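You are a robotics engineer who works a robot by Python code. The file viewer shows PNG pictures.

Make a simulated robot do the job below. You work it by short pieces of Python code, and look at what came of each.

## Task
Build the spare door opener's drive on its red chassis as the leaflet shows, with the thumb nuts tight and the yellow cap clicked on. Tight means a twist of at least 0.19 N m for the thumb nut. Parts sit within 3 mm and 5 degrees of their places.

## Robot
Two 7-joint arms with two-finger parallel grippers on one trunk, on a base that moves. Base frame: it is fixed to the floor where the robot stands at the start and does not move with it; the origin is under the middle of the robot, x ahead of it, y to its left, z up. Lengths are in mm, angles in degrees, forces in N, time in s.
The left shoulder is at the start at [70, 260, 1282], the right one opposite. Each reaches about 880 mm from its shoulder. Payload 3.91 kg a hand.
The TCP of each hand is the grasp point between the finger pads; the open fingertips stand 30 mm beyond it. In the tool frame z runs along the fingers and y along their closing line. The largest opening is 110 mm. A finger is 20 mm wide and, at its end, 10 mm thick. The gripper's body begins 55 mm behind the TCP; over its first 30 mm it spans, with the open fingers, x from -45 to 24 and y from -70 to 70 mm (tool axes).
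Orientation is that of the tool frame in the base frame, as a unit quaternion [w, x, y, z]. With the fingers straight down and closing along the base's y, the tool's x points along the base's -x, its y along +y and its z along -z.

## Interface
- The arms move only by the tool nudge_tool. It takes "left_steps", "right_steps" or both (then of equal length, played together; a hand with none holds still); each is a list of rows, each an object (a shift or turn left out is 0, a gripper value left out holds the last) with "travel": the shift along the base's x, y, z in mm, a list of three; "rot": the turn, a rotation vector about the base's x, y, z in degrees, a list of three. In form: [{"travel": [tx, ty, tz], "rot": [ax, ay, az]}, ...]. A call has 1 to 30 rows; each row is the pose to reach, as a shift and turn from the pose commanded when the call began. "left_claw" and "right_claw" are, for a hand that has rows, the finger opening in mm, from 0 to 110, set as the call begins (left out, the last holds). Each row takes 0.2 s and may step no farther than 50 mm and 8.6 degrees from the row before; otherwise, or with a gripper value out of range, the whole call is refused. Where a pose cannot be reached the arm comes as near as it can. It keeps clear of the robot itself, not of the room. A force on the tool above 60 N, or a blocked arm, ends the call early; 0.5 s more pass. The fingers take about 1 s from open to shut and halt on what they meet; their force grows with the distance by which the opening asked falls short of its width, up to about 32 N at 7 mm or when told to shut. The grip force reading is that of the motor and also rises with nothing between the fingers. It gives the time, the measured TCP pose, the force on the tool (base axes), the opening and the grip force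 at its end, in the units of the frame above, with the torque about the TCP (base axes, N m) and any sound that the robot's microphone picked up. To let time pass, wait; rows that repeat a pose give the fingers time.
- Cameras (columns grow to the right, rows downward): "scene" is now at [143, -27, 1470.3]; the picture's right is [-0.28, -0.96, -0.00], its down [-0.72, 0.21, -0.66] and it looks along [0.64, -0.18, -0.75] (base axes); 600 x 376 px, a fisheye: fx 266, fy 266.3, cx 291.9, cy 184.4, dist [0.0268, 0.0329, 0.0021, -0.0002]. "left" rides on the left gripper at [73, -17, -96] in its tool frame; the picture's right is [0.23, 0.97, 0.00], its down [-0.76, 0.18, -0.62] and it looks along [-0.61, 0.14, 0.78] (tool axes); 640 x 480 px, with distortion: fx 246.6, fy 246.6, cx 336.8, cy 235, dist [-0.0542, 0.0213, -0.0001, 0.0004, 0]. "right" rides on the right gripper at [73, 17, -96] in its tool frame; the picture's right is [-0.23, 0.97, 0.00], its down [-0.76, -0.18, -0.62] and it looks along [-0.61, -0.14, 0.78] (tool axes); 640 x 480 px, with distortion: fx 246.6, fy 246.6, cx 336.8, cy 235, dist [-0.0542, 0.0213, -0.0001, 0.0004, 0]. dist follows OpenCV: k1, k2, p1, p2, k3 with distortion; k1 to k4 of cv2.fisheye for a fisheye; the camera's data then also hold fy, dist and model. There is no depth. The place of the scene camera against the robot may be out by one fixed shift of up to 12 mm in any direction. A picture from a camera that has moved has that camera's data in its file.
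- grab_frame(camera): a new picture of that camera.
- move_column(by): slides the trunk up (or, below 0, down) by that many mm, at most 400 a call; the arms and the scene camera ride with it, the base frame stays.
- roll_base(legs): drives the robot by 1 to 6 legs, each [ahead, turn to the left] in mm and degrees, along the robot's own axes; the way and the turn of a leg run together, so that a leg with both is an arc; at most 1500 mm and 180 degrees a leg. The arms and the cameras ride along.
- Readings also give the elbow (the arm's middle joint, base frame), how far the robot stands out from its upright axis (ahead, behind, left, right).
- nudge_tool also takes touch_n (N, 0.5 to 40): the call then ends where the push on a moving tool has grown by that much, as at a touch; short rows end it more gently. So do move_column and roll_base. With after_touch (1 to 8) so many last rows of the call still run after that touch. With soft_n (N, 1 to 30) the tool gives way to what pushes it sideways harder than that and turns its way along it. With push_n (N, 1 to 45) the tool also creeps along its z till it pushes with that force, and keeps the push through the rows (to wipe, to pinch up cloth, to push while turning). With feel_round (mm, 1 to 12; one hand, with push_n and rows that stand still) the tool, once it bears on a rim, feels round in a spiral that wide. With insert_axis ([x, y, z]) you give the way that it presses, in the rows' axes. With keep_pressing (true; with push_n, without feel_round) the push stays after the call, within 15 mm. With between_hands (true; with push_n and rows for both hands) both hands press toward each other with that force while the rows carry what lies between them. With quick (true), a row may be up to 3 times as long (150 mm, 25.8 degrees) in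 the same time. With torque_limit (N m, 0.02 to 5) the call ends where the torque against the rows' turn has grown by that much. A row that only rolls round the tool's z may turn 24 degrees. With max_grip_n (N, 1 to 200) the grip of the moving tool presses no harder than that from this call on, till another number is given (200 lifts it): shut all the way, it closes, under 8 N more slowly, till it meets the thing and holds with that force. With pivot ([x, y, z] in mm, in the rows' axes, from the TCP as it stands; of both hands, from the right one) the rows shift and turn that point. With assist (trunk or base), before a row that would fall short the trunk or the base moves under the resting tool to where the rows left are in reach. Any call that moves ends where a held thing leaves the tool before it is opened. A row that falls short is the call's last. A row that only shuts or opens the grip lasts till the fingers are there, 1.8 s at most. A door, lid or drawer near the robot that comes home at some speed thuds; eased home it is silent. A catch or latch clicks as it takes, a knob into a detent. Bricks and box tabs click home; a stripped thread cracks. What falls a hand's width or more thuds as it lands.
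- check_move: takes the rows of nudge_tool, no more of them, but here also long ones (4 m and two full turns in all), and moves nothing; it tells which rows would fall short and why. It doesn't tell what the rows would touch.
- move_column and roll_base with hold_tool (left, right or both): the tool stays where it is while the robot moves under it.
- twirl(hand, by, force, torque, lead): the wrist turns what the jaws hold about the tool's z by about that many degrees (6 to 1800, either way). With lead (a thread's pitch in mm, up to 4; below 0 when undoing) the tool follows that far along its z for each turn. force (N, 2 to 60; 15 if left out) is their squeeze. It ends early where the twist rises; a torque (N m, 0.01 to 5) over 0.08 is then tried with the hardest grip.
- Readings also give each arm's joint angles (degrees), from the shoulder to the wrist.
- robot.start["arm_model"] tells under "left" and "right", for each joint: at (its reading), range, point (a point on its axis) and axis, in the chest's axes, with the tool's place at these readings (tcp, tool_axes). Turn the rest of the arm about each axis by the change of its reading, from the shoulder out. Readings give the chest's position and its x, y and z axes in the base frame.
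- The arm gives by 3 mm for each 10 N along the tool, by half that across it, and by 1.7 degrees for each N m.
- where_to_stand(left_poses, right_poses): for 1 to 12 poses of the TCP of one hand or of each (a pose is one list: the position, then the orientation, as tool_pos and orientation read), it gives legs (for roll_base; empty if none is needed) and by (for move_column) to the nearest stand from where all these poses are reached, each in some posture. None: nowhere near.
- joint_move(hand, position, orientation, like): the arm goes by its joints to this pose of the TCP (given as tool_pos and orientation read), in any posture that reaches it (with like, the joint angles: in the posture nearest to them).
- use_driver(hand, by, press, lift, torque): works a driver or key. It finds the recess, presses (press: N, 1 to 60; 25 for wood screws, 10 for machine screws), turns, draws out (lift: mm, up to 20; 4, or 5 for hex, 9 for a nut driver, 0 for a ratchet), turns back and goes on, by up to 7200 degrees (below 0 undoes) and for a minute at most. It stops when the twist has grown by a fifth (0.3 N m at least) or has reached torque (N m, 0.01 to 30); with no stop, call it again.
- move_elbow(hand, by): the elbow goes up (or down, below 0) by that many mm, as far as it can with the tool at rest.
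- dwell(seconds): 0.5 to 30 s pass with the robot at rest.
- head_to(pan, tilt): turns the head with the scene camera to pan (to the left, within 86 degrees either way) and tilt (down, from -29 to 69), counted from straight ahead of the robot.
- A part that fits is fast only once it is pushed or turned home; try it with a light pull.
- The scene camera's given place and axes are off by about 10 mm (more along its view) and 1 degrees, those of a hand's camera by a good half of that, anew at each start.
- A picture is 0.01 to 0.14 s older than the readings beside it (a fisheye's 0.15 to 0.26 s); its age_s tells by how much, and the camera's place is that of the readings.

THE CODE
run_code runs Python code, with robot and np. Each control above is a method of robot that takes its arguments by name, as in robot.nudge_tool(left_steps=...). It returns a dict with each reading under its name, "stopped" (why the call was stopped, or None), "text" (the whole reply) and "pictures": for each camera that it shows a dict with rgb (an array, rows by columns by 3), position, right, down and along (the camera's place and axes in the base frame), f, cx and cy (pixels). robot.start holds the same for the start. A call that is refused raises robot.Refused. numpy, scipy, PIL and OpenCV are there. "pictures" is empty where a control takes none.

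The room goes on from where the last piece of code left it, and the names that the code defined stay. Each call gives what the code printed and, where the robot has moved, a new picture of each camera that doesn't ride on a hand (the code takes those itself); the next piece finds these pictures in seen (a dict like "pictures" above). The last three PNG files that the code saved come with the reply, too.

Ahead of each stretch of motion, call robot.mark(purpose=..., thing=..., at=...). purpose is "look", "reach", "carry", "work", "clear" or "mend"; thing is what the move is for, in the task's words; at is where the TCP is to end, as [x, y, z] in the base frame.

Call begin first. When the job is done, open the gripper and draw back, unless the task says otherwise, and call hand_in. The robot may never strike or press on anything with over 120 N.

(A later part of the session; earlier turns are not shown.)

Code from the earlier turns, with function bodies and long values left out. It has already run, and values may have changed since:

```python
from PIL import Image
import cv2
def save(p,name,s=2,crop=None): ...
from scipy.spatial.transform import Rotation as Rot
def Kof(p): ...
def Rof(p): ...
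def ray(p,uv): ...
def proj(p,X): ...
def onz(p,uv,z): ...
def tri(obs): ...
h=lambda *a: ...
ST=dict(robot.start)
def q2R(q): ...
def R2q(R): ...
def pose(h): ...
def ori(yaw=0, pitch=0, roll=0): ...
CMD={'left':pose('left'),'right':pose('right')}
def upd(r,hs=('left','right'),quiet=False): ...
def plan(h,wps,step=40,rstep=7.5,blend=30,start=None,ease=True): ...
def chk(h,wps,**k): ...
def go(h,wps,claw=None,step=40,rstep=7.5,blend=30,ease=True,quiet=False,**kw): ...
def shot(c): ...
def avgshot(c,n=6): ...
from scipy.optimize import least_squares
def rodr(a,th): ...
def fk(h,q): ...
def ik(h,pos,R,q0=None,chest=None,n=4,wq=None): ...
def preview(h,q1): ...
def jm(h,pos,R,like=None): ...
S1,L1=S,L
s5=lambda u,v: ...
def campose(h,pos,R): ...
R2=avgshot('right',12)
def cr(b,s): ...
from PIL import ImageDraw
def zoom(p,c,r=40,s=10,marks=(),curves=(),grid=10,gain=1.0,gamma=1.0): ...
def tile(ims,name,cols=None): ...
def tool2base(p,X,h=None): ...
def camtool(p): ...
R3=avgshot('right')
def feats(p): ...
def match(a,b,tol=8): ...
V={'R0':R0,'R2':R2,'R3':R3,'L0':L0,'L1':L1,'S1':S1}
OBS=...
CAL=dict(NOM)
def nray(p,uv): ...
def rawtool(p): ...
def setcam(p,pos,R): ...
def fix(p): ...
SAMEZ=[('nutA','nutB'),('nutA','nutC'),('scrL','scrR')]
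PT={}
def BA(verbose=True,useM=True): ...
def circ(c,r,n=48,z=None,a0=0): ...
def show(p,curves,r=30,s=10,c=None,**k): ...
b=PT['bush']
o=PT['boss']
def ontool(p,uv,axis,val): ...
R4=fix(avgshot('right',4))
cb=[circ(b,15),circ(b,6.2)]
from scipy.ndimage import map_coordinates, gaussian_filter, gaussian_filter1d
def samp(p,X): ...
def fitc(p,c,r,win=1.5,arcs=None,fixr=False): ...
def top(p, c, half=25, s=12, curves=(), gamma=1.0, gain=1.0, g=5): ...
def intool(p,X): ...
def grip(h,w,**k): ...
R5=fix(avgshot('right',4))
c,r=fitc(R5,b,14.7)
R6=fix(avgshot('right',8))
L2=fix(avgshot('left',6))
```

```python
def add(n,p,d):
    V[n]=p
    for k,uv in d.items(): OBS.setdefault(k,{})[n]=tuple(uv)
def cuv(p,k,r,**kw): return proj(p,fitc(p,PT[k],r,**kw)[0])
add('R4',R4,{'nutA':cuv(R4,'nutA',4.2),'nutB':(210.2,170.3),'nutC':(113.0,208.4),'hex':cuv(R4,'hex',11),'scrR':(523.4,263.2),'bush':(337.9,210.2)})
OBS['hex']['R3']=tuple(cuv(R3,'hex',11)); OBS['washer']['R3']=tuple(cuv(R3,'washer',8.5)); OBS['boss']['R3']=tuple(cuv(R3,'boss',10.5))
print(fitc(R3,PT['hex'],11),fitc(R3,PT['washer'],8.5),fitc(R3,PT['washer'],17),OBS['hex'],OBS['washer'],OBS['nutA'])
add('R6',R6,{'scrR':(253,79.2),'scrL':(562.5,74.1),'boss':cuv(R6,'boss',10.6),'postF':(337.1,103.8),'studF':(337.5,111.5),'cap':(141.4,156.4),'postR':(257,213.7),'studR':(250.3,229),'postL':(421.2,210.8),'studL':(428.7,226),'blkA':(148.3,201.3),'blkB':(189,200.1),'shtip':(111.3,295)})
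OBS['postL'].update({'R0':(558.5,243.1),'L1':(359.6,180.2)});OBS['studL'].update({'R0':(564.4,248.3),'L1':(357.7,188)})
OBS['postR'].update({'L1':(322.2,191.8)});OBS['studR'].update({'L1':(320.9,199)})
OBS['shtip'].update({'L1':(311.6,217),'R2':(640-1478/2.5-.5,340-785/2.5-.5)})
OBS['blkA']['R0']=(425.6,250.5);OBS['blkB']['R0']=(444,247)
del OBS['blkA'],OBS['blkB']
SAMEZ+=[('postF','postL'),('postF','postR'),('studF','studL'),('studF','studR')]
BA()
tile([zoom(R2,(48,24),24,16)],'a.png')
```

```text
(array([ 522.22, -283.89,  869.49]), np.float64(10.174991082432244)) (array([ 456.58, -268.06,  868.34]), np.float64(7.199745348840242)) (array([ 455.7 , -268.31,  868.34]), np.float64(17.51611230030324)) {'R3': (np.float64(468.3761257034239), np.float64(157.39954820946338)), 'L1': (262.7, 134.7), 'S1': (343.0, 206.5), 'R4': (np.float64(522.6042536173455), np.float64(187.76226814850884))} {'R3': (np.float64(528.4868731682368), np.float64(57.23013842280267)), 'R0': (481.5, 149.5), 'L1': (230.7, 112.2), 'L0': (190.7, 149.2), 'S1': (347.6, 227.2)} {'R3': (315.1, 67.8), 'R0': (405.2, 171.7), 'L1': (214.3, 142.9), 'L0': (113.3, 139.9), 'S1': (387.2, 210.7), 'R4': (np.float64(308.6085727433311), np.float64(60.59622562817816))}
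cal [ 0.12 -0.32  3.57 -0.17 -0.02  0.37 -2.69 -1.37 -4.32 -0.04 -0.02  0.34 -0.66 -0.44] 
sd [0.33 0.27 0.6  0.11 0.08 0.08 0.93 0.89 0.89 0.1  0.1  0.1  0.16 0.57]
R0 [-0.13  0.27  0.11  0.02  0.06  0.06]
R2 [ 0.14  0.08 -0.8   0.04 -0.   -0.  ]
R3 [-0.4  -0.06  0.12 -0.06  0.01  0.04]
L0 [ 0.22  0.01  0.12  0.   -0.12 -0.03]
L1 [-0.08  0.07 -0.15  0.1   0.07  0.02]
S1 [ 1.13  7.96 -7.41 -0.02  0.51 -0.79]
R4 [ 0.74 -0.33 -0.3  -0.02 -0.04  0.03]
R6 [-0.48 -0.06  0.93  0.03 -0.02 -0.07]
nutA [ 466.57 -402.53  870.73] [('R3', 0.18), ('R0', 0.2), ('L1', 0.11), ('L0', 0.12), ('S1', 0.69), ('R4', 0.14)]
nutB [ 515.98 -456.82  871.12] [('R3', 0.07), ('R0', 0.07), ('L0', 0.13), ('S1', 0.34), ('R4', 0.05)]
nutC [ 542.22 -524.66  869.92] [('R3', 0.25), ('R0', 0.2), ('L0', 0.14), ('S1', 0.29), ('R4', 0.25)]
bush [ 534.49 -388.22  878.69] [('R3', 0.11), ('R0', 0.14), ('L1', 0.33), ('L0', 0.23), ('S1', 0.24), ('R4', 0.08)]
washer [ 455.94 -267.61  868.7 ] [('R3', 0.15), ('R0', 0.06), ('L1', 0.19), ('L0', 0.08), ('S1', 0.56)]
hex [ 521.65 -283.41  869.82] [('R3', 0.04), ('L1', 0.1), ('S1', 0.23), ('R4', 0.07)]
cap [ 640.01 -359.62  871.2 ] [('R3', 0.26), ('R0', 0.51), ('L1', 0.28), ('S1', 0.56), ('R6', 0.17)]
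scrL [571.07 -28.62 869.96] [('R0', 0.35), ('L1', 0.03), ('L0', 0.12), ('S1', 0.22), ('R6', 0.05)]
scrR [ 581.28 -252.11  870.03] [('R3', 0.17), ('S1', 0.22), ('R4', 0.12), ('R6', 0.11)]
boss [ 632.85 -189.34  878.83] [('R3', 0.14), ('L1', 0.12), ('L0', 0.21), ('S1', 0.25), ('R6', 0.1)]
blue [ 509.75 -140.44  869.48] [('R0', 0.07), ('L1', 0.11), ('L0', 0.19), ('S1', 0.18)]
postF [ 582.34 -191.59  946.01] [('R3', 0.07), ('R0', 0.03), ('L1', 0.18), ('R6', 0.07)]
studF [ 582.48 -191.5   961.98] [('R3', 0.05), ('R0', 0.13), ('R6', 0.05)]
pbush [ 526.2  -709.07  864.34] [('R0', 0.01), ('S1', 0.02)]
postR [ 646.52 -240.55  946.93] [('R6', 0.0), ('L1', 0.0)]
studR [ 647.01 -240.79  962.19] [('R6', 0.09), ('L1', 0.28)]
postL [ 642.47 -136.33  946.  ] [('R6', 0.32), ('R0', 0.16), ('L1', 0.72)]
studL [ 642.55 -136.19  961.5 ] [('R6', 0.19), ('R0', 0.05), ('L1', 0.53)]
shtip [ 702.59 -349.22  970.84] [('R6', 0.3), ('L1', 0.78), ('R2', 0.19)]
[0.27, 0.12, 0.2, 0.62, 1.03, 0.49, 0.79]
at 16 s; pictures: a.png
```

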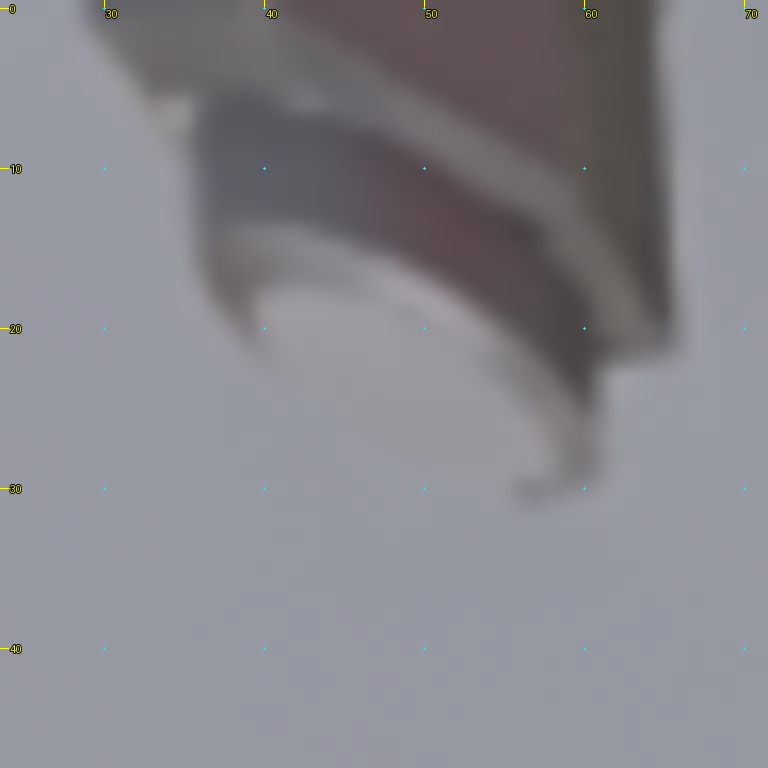

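```python
def rect(p,c,half,res=.25):
    t=np.arange(-half,half+1e-6,res); X=np.stack(np.broadcast_arrays(c[0]+t[:,None],c[1]+t[None,:],c[2]),-1); n=len(t)
    uv=proj(p,X.reshape(-1,3)).reshape(n,n,2).astype(np.float32)
    return cv2.remap(p['rgb'].astype(np.float32),uv[...,0],uv[...,1],cv2.INTER_CUBIC),uv
def track(ref,p,c,half=7,srch=4):
    A,_=rect(ref,c,half); B,uv=rect(p,c,half+srch)
    if (np.array(c)-p['position'])@p['along']<20 or uv[...,0].min()<0 or uv[...,0].max()>639 or uv[...,1].min()<0: return None,0
    m=cv2.matchTemplate(B,A,cv2.TM_CCOEFF_NORMED); i,j=np.unravel_index(m.argmax(),m.shape)
    if min(i,j)==0 or max(i,j)==len(m)-1: return None,0
    sp=lambda a,b,c:.5*(a-c)/(a-2*b+c)
    d=np.array([i+sp(*m[i-1:i+2,j]),j+sp(*m[i,j-1:j+2])])*.25-srch
    return proj(p,[c[0]+d[0],c[1]+d[1],c[2]]),m.max()
LM={}
for k in('scrL','scrR','cap'): LM[k]=(R6,PT[k],7 if k!='cap' else 12)
for k in('nutA','nutB','nutC','hex','washer'): LM[k]=(R3,PT[k],13)
for k,uv in {'lab1':(447,112),'lab2':(515,108),'corR':(239,62),'corL':(578,56)}.items(): LM[k]=(R6,onz(R6,uv,866.7),12 if k[0]=='l' else 6)
def reloc(p,extra=(),verbose=True,srch=4,sig=(.7,.12),posts=True):
    fix(p); obs=list(extra)
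    for k,(ref,c,hf) in LM.items():
        uv,q=track(ref,p,c,hf,srch)
        if q>.88: obs.append((k,c,uv))
    if posts:
      for k in('postF','postL','postR'):
        u=proj(p,PT[k]); X=intool(p,PT[k])
        if 20<u[0]<620 and 20<u[1]<255 and (X[0]>25 or abs(X[1])>p['w'][p['cam']]/2+28):
            c,r=fitc(p,PT[k],RP,win=2)
            if abs(r-RP)<.3: obs.append((k,PT[k],proj(p,c)))
    t0,R0_=p['raw']; c,Rc=CAL[p['cam']]
    def ap(x):
        t=t0+x[:3];R=Rot.from_rotvec(x[3:],degrees=True)*R0_; p['tool']=(t,R); setcam(p,t+R.apply(c),R*Rc)
    def f(x):
        ap(x); e=np.concatenate([(proj(p,X)-uv)/.35 for k,X,uv in obs]) if obs else np.zeros(0)
        return np.r_[x[:3]/sig[0],x[3:]/sig[1],np.sign(e)*np.sqrt(4*np.log1p(e*e/4))]
    s=least_squares(f,np.zeros(6)); ap(s.x)
    if verbose: print('reloc',s.x,'tool',p['tool'][0],[(k,round(float(np.linalg.norm(proj(p,X)-uv)),1)) for k,X,uv in obs])
    return p
RP=fitc(R6,PT['postF'],6.5)[1]; print('post r',RP)
def held(p,z,r,c0=(0,0),**k):
    t,R=p['tool']; c,rr=fitc(p,t+R.apply([c0[0],c0[1],z]),r,**k); return c,intool(p,c),rr
def rel(h,ds,**k):
    p,R=CMD[h]; return go(h,[(p+np.array(d,float),R) for d in ds],**k)
c,ct,rr=held(R6,22.3,15); print(c,ct,rr)
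o=PT['boss']; d=np.r_[o[:2]-c[:2],878.8+20+5-c[2]]; print(d)
rel('right',[d],step=25)
R7=reloc(avgshot('right',4)); print(held(R7,22.3,15)); save(R7,'a.png',2,(0,0,640,400))
L2=fix(avgshot('left',6)); tile([zoom(L2,(335,175),50,8)],'c.png')
```

```text
post r 7.137202674255889
[ 632.74 -190.63  962.19] [ 1.01 -0.26 22.3 ] 14.995936220399873
[  0.11   1.29 -58.39]
t 17.4 stopped: None
  right [632.8, -187.1, 926.1] [0.001, -0.132, 0.991, -0.001] F [0.1, 0.4, -0.4] T [-0.01, -0.01, -0.02] w 28.3 24.9 J [92.5, 11.4, -120.7, 62.3, -63.7, 15.6, 128.8]
   | right joints allow a turn about the tool's z of: [50.0, -310.0]
reloc [ 0.23 -0.43  1.09  0.03 -0.12 -0.02] tool [ 633.25 -188.02  927.37] [('scrR', 0.1), ('cap', 0.0), ('lab1', 0.2), ('lab2', 0.2), ('corR', 0.5), ('postF', 0.3)]
(array([ 632.49, -188.63,  905.07]), array([ 1.01, -0.32, 22.3 ]), np.float64(15.04238002119226))
at 17 s; pictures: scene, a.png, c.png
```

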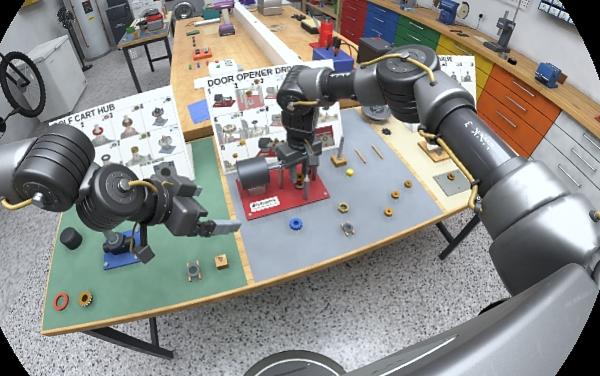

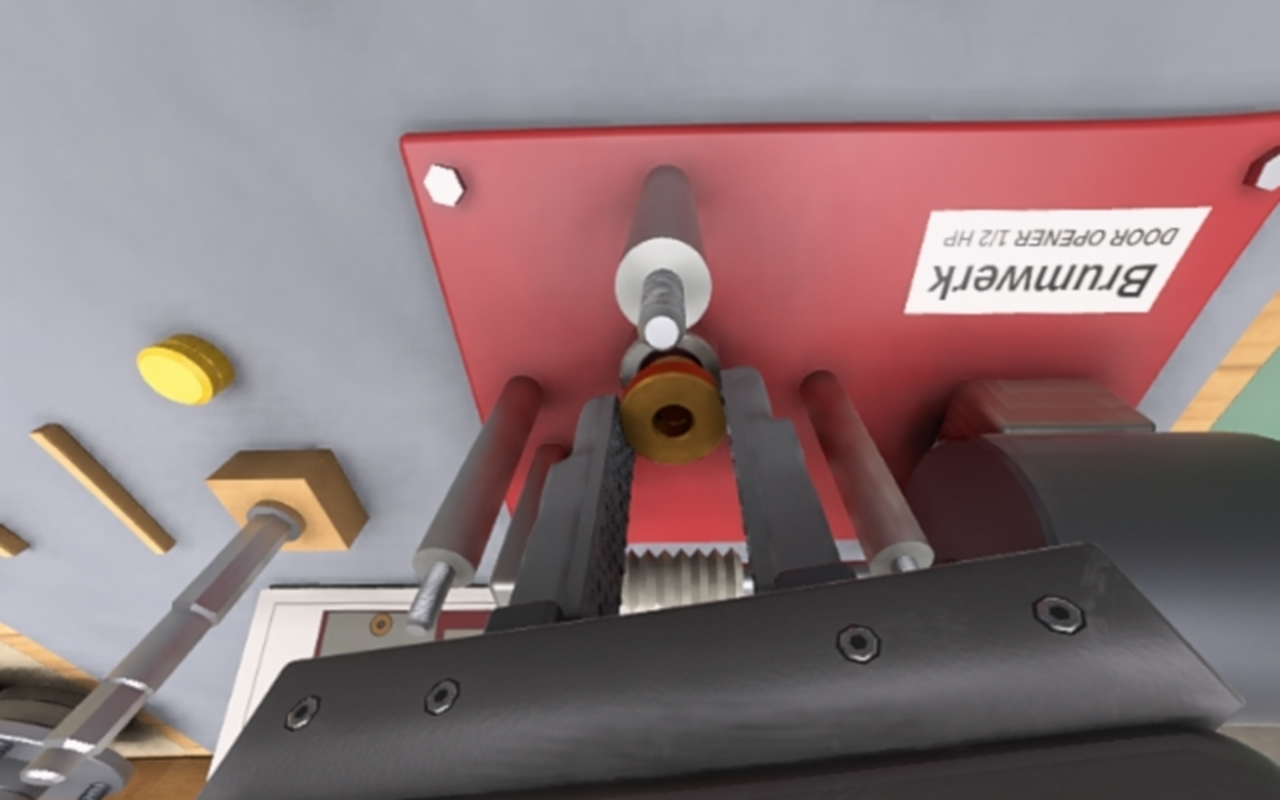

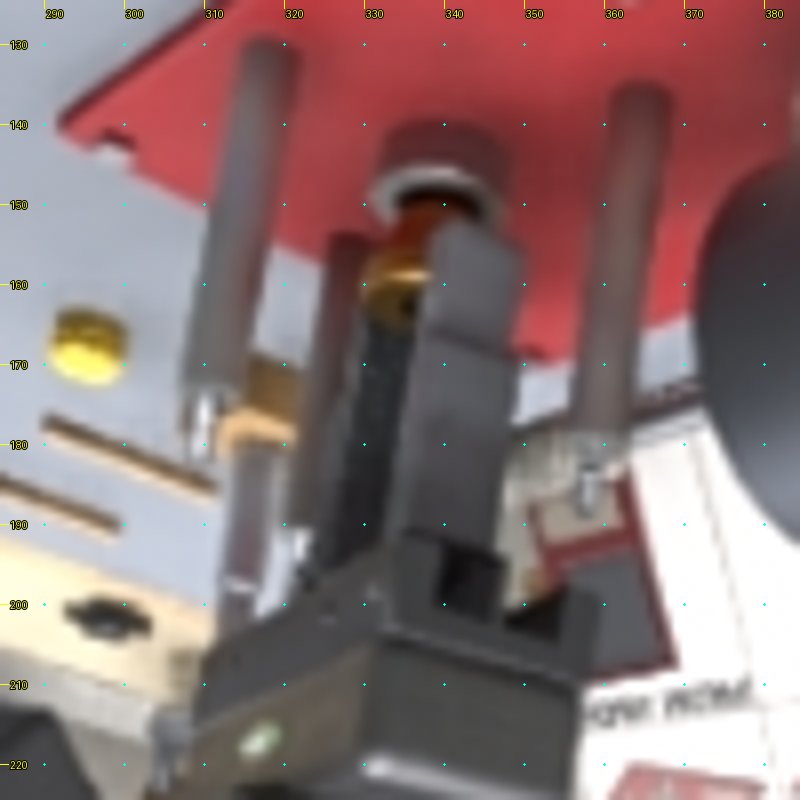

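```python
rel('right',[[.35,-.7,-4],[.35,-.7,-17]],step=4,blend=1,ease=False,touch_n=6)
R8=reloc(avgshot('right',4)); print(held(R8,22.3,15)); 
L2=fix(avgshot('left',6)); tile([zoom(R8,(335,200),50,8),zoom(L2,(335,175),50,8)],'c.png')
```

```text
t 18.8 stopped: None
  right [634.2, -187.5, 912.2] [0.001, -0.132, 0.991, 0.0] F [0.9, -0.4, 4.3] T [0.07, 0.03, 0.06] w 28.3 24.4 J [90.7, 10.9, -121.0, 60.3, -62.8, 15.3, 127.8]
   | right joints allow a turn about the tool's z of: [60.0, -310.0]
reloc [-0.15 -1.44  0.44 -0.02 -0.16 -0.07] tool [ 633.47 -188.92  912.61] [('scrR', 0.2), ('cap', 0.1), ('lab1', 0.2), ('lab2', 0.2), ('corR', 0.7), ('postF', 0.3)]
(array([ 633.02, -189.68,  890.32]), array([ 0.76, -0.57, 22.3 ]), np.float64(14.962154341060202))
at 19 s; pictures: scene, c.png
```

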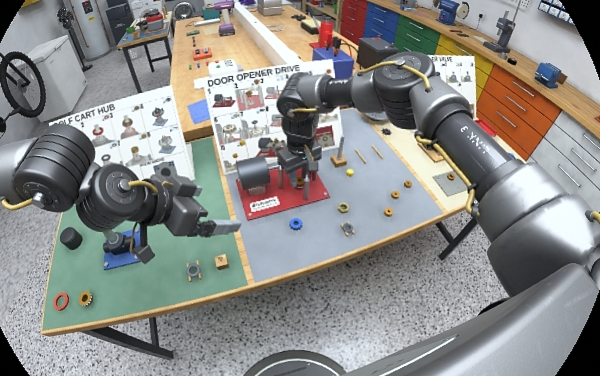

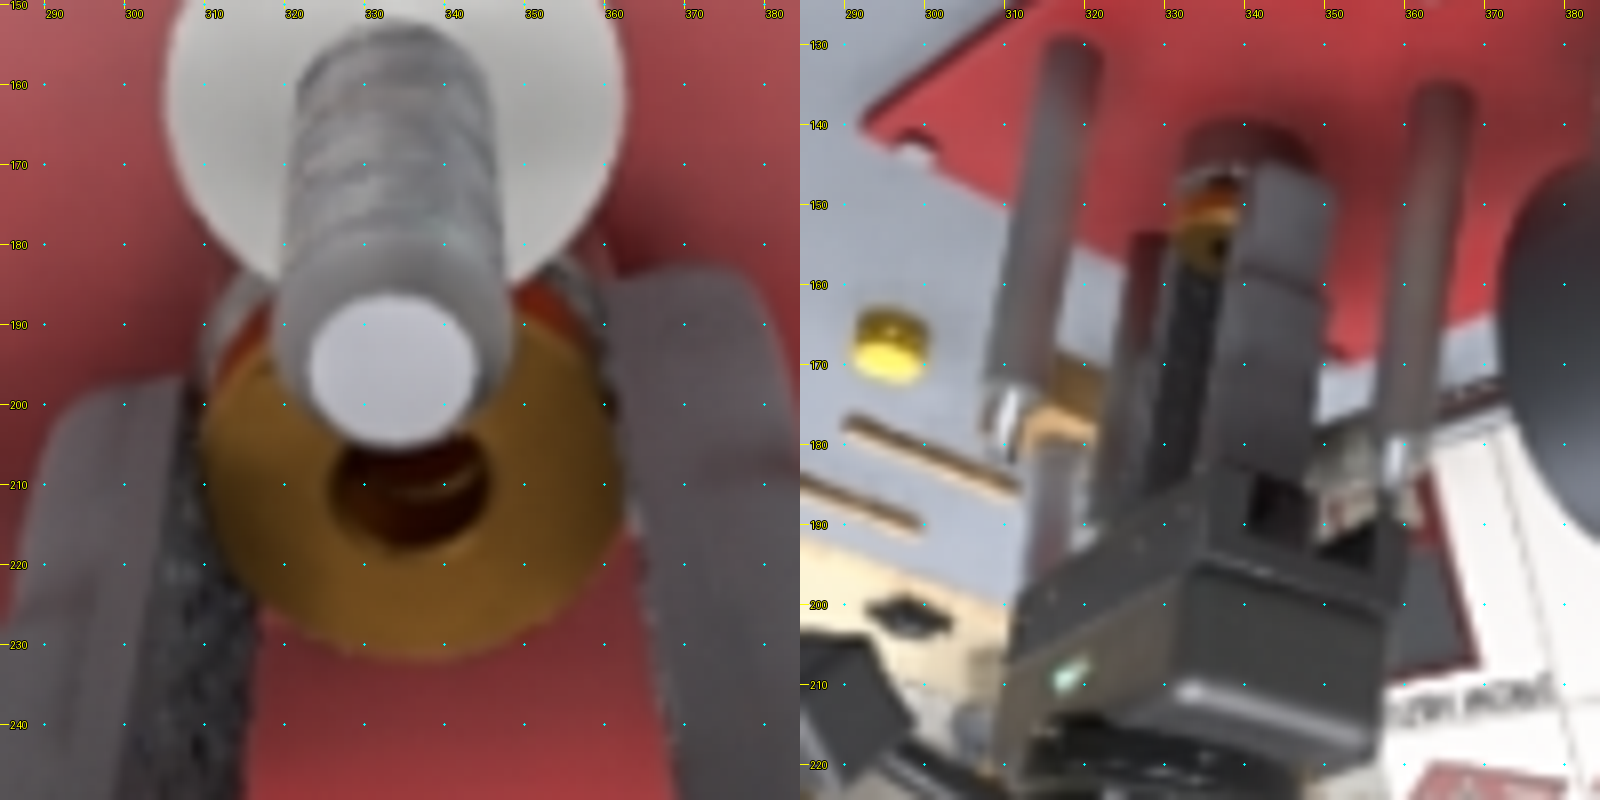

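```python
robot.mark(purpose='work',thing='bronze bush',at=[633.5,-189,908.5])
rel('right',[[0,0,-4]],step=2,ease=False,touch_n=12)
R8=reloc(avgshot('right',4)); print(held(R8,22.3,15)); 
L2=fix(avgshot('left',6)); tile([zoom(R8,(335,200),50,8),zoom(L2,(345,185),50,8)],'c.png'); save(R8,'a.png',2,(0,0,640,400))
```

```text
t 19.4 stopped: None
  right [634.2, -187.5, 912.2] [0.001, -0.132, 0.991, 0.0] F [-1.4, -1.3, 12.5] T [0.07, 0.15, 0.04] w 28.3 23.8 J [90.6, 10.8, -121.0, 59.9, -62.8, 15.4, 127.6]
   | right joints allow a turn about the tool's z of: [60.0, -310.0]
reloc [-0.11 -1.47  0.44 -0.01 -0.15 -0.07] tool [ 633.46 -188.93  912.62] [('scrR', 0.2), ('cap', 0.0), ('lab1', 0.2), ('lab2', 0.2), ('corR', 0.6), ('postF', 0.3)]
(array([ 633.04, -189.71,  890.32]), array([ 0.73, -0.61, 22.3 ]), np.float64(14.966208890698972))
at 19 s; pictures: scene, c.png, a.png
```

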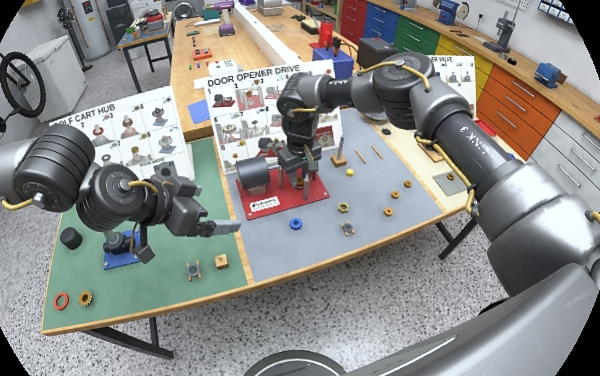

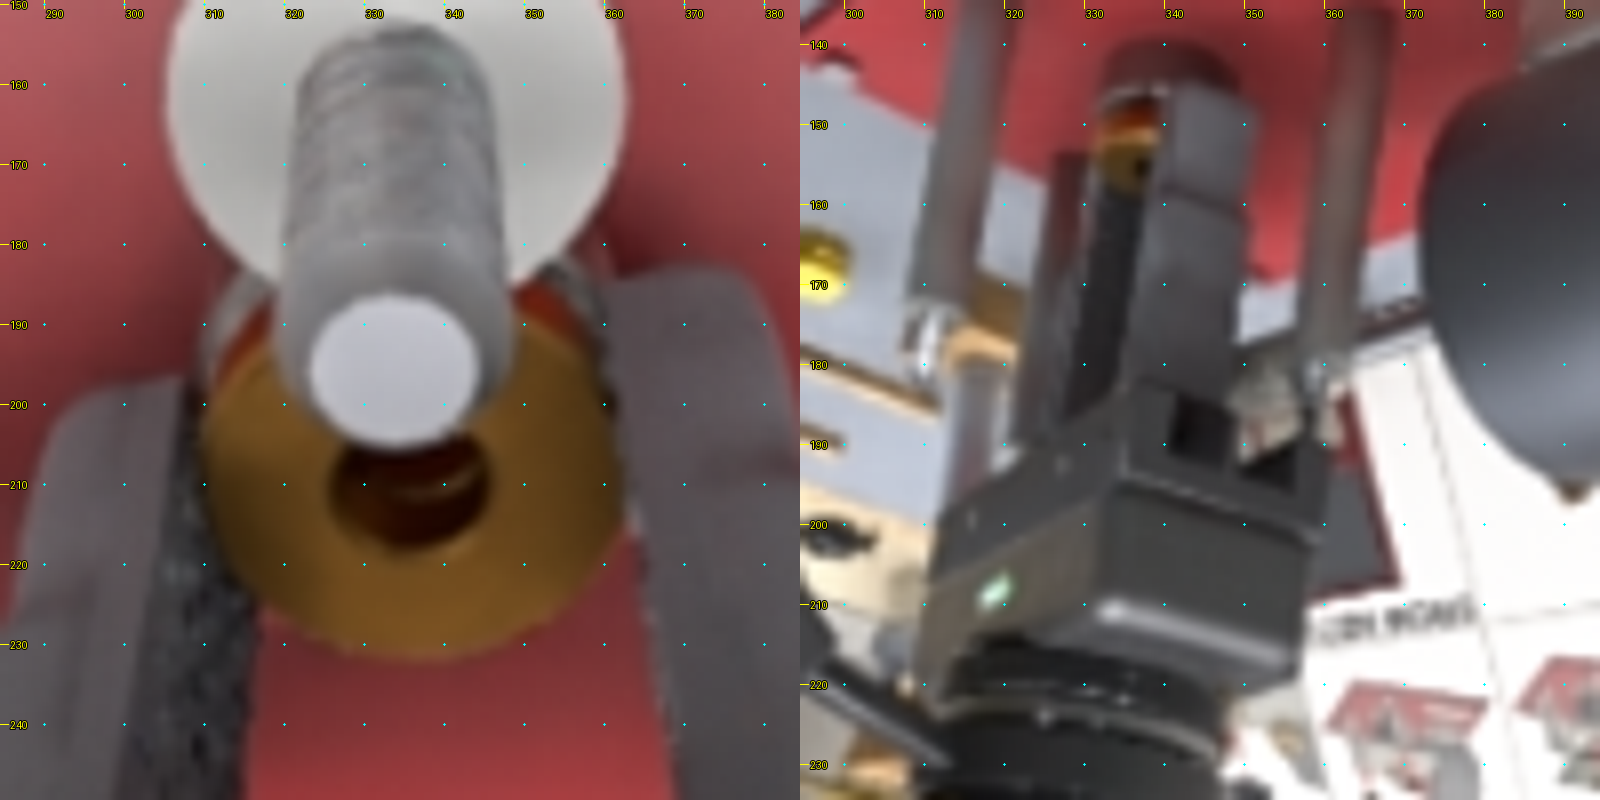

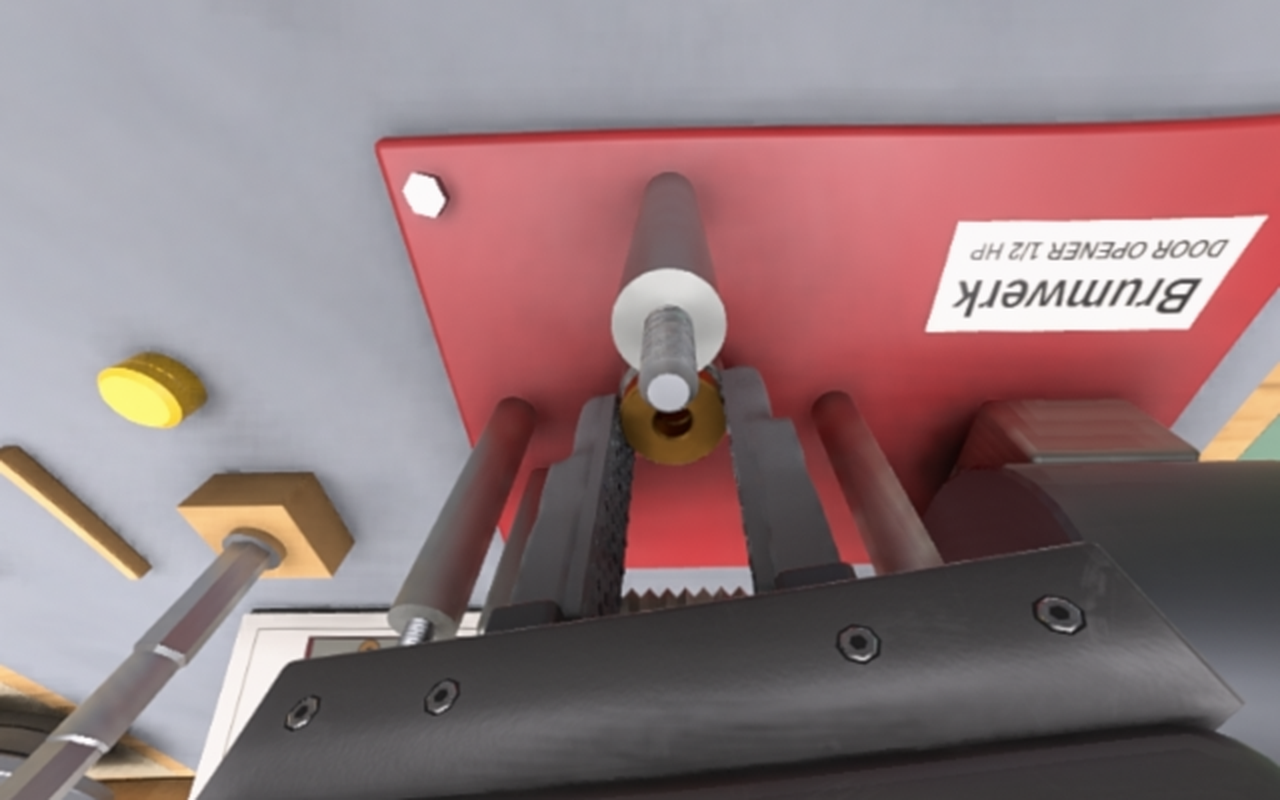

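```python
robot.mark(purpose='clear',thing='bronze bush',at=[633.5,-189,926])
rel('right',[[0,0,4],[0,0,6],[0,0,20]],step=6,blend=0,claw=38)
R9=reloc(avgshot('right',4)); 
L2=avgshot('left',6); setcam(L2,L1['position'],Rot.from_matrix(Rof(L1)))
cv=[circ(o,15,z=884.8),circ(o,15,z=890.3),circ(o,16)]
tile([show(R9,cv,40,10,gamma=.7),show(L2,cv,20,20,gamma=.7)],'c.png')
```

```text
t 20.9 stopped: None
  right [633.7, -189.6, 927.1] [0.001, -0.132, 0.991, 0.0] F [-0.4, 0.2, 0.7] T [0.0, -0.01, -0.01] w 37.2 0.1 J [92.0, 11.6, -120.0, 61.9, -64.2, 15.2, 128.2]
   | right joints allow a turn about the tool's z of: [60.0, -310.0]
reloc [-0.59  0.57 -0.33 -0.03 -0.15 -0.03] tool [ 633.36 -189.09  926.13] [('scrR', 0.1), ('cap', 0.1), ('lab1', 0.2), ('lab2', 0.2), ('corR', 0.4), ('postF', 0.4)]
at 21 s; pictures: scene, c.png
```

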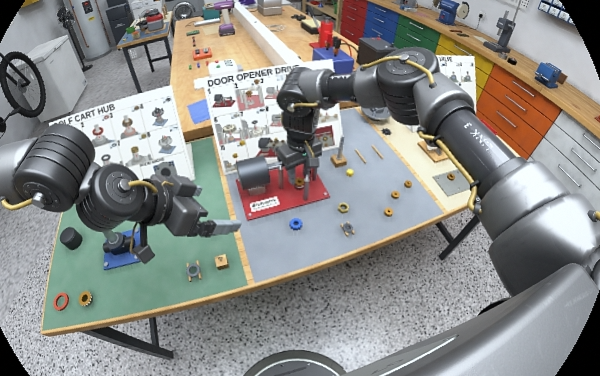

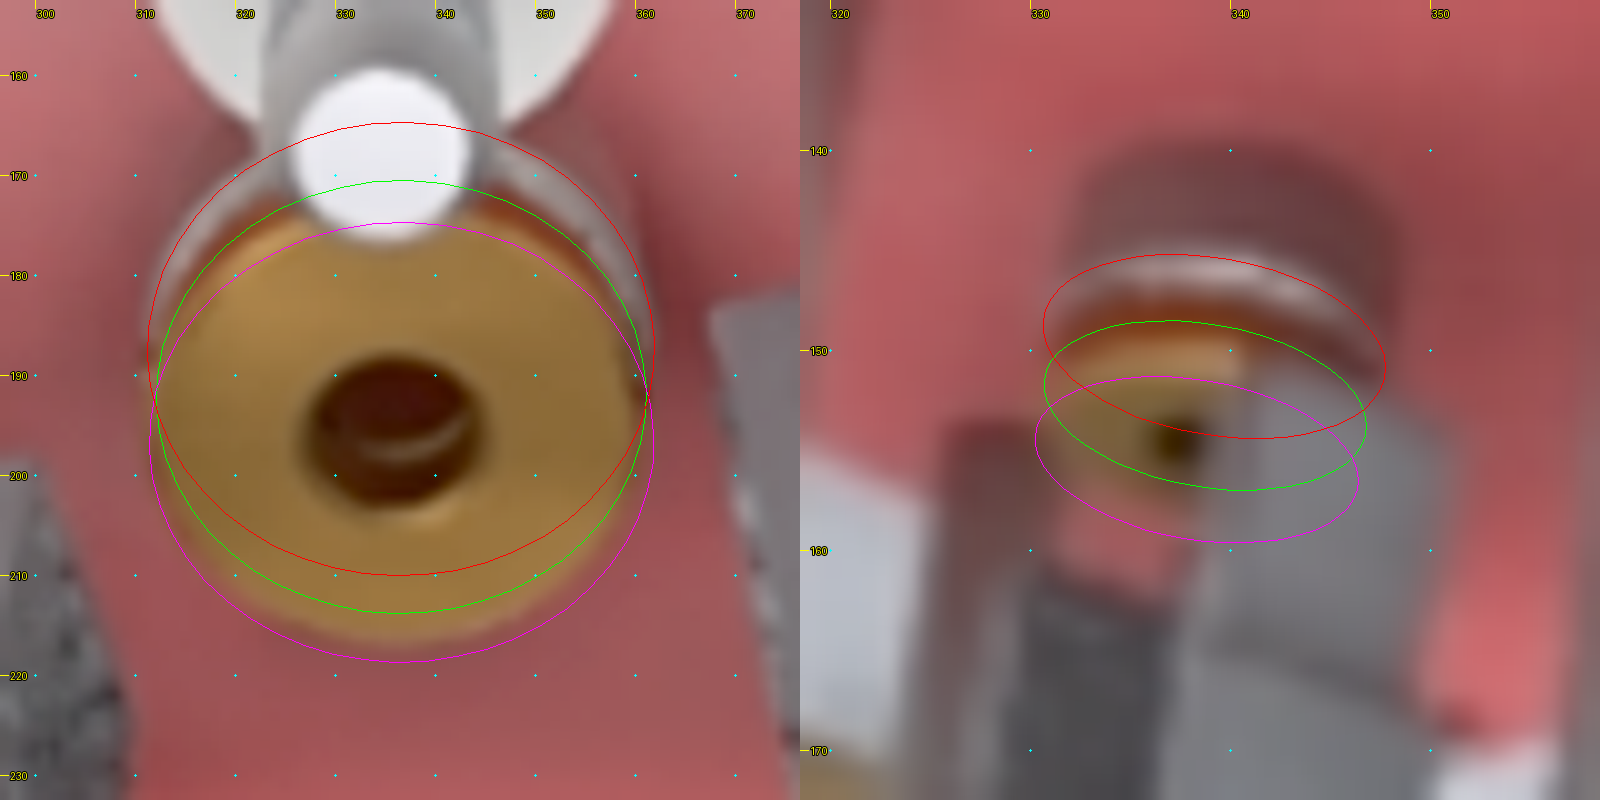

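```python
for z in (885,887,889):
    print(z,fitc(R9,[o[0],o[1],z],15,arcs=[(-80,80)],fixr=True,win=2)[0],fitc(R9,[o[0],o[1],z],6.2),fitc(L2,[o[0],o[1],z],15,arcs=[(-130,-60)],fixr=True,win=3)[0])
print(fitc(R9,o,16,arcs=[(110,160),(215,265)],fixr=True))
b=PT['bush']
tile([show(R4,[circ(b,15,z=b[2]-.7),circ(b,15,z=b[2]-8),circ(b,10,z=858.8)],36,10,gamma=.7),show(R9,[circ(o,15,z=886.8-.7),circ(o,15,z=878.8)],36,10,gamma=.7)],'a.png')
sh=PT['shtip']
def hexa(c,af,z,a0): return circ(c,af/np.sqrt(3),6,z,a0)
cv=[circ(sh,4,z=sh[2]-1),hexa(sh,10,964,0),circ(sh,6,z=947),hexa(sh,13,922,0),circ(sh,10,z=880)]
tile([show(R7,cv,(80,80),7,c=(80,320)),show(R6,cv,56,10,c=(150,255))],'b.png')
```

```text
885 [ 635.11 -189.94  885.  ] (array([ 634.37, -189.7 ,  885.  ]), np.float64(5.472063116704111)) [ 642.34 -198.11  885.  ]
887 [ 633.64 -189.94  887.  ] (array([ 633.22, -189.73,  887.  ]), np.float64(5.389957711701859)) [ 632.94 -189.99  887.  ]
889 [ 632.19 -189.88  889.  ] (array([ 632.07, -189.77,  889.  ]), np.float64(5.311180806806685)) [ 636.12 -190.63  889.  ]
(array([ 632.74, -189.55,  878.83]), 16)
at 21 s; pictures: a.png
```

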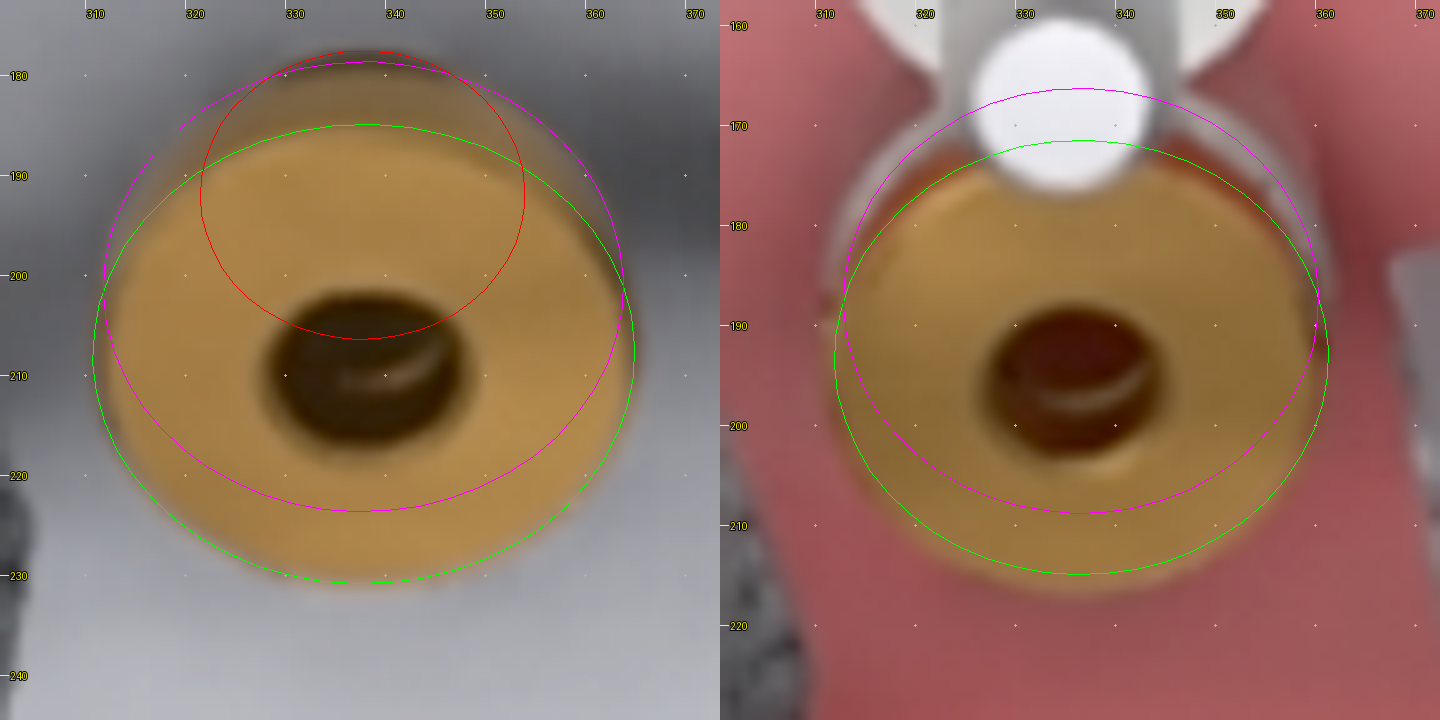

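```python
robot.mark(purpose='work',thing='bronze bush',at=[633,-189.3,915])
rel('right',[[0,0,-3],[0,0,-19]],step=2,ease=False,blend=0,claw=12,touch_n=20)
R10=reloc(avgshot('right',4)); 
def lshot(n=6):
    p=avgshot('left',n); setcam(p,L1['position'],Rot.from_matrix(Rof(L1))); return p
L3=lshot()
cv=[circ(o,15,z=886.1),circ(o,15,z=878.8)]
tile([show(R10,cv,40,10,gamma=.7),show(L3,cv,20,20,gamma=.7)],'c.png')
```

```text
t 23.4 stopped: stopped in row 10 (right hand): the force on the tool changed by as much as was asked; the commanded pose now lies on the row's line, as far along as the tool got
  right [634.3, -189.0, 920.9] [0.001, -0.132, 0.991, 0.0] F [0.5, 0.5, 1.1] T [0.02, 0.02, 0.0] w 12.4 0.0 J [91.9, 11.1, -121.8, 61.3, -62.6, 16.2, 128.6]
   | right joints allow a turn about the tool's z of: [60.0, -310.0]
   | stopped in row 10 (right hand): the force on the tool changed by as much as was asked; the commanded pose now lies on the row's line, as far along as the tool got
reloc [-0.14 -0.54  0.84  0.01 -0.1  -0.07] tool [ 634.02 -189.37  920.55] [('scrR', 0.2), ('cap', 0.0), ('lab1', 0.2), ('lab2', 0.2), ('corR', 0.5), ('postF', 0.2)]
at 23 s; pictures: scene, c.png
```

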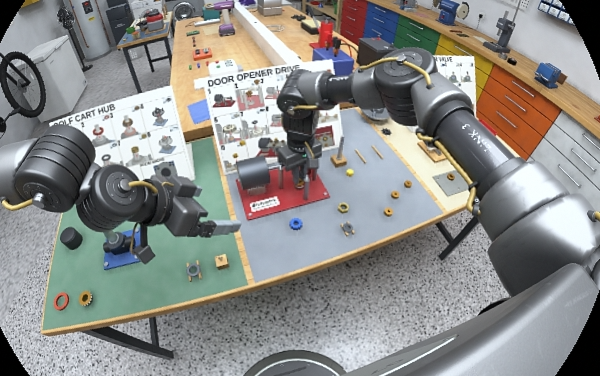

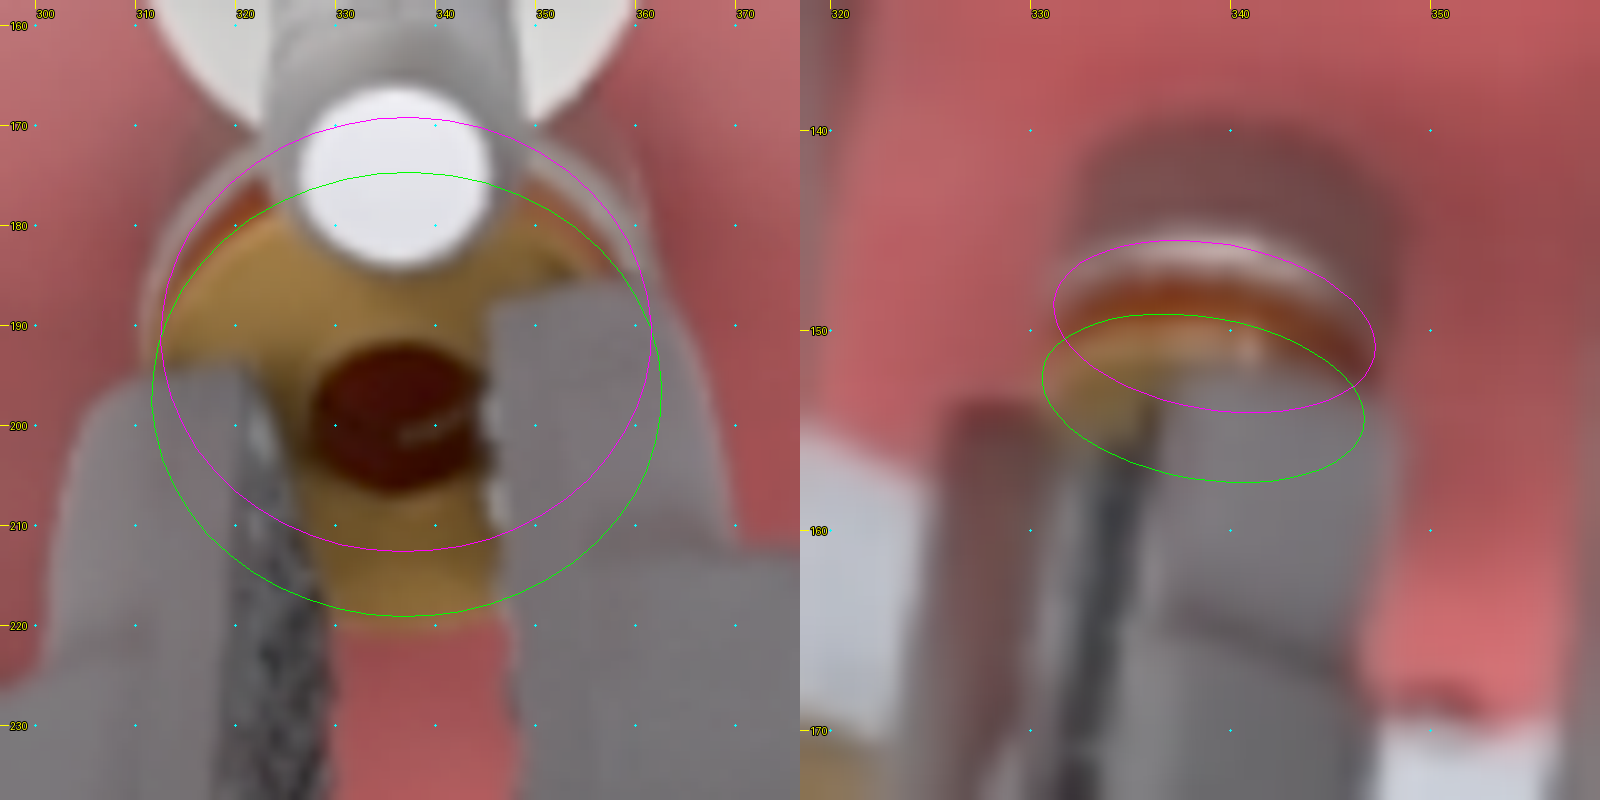

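```python
ims=[]
for c in [(417,185),(279,195),(213,205)]:
    im=Image.fromarray(R2['rgb']).crop((c[0]-22,c[1]-22,c[0]+22,c[1]+22)).resize((528,528),Image.LANCZOS).rotate(180); ims.append(im)
tile(ims,'d.png')
cv=[circ(sh,4,z=sh[2]-1),hexa(sh,10,964,0),circ(sh,6,z=947),hexa(sh,13,922,0),circ(sh,10,z=880)]
tile([show(R7,cv,(80,80),7,c=(80,320)),show(R6,cv,56,10,c=(150,255))],'e.png')
```

```text
at 23 s; pictures: d.png
```

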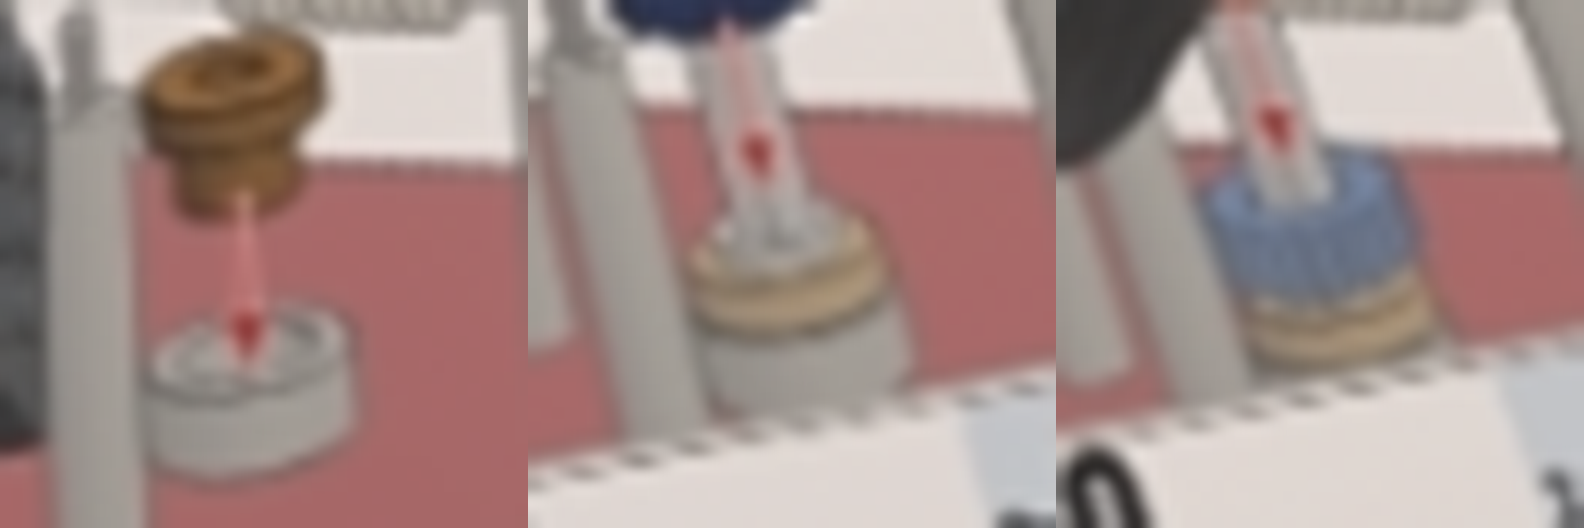

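```python
def push(h,n,rows=5,**k):
    r=upd(robot.nudge_tool(**{h+'_steps':[{'travel':[0,0,0]}]*rows},push_n=n,**k),(h,)); CMD[h]=(pose(h)[0],CMD[h][1]); return r
CMD['right']=(CMD['right'][0],ori(15))
push('right',38,6)
R10=reloc(avgshot('right',4)); L3=lshot()
cv=[circ(o,15,z=884.2),circ(o,15,z=878.8)]
tile([show(R10,cv,40,10,gamma=.7),show(L3,cv,20,20,gamma=.7)],'c.png')
cv=[circ(sh,4,z=sh[2]-1),hexa(sh,10,964,0),circ(sh,6,z=947),hexa(sh,13,922,0),circ(sh,10,z=880)]
tile([show(R7,cv,(80,80),6,c=(80,320)),show(R6,cv,56,8,c=(150,255))],'e.png')
```

```text
t 24.8 stopped: None
  right [634.1, -189.0, 920.9] [0.003, -0.131, 0.991, 0.001] F [1.2, -2.9, 37.8] T [0.0, 0.24, 0.09] w 12.4 0.0 J [91.4, 10.8, -121.7, 60.1, -62.5, 16.2, 127.9]
   | right joints allow a turn about the tool's z of: [60.0, -310.0]
reloc [-0.38  0.19  0.71 -0.04 -0.16 -0.  ] tool [ 633.85 -189.41  920.5 ] [('scrR', 0.2), ('cap', 0.1), ('lab1', 0.2), ('lab2', 0.2), ('corR', 0.7), ('postF', 0.4)]
at 25 s; pictures: scene, c.png, e.png
```

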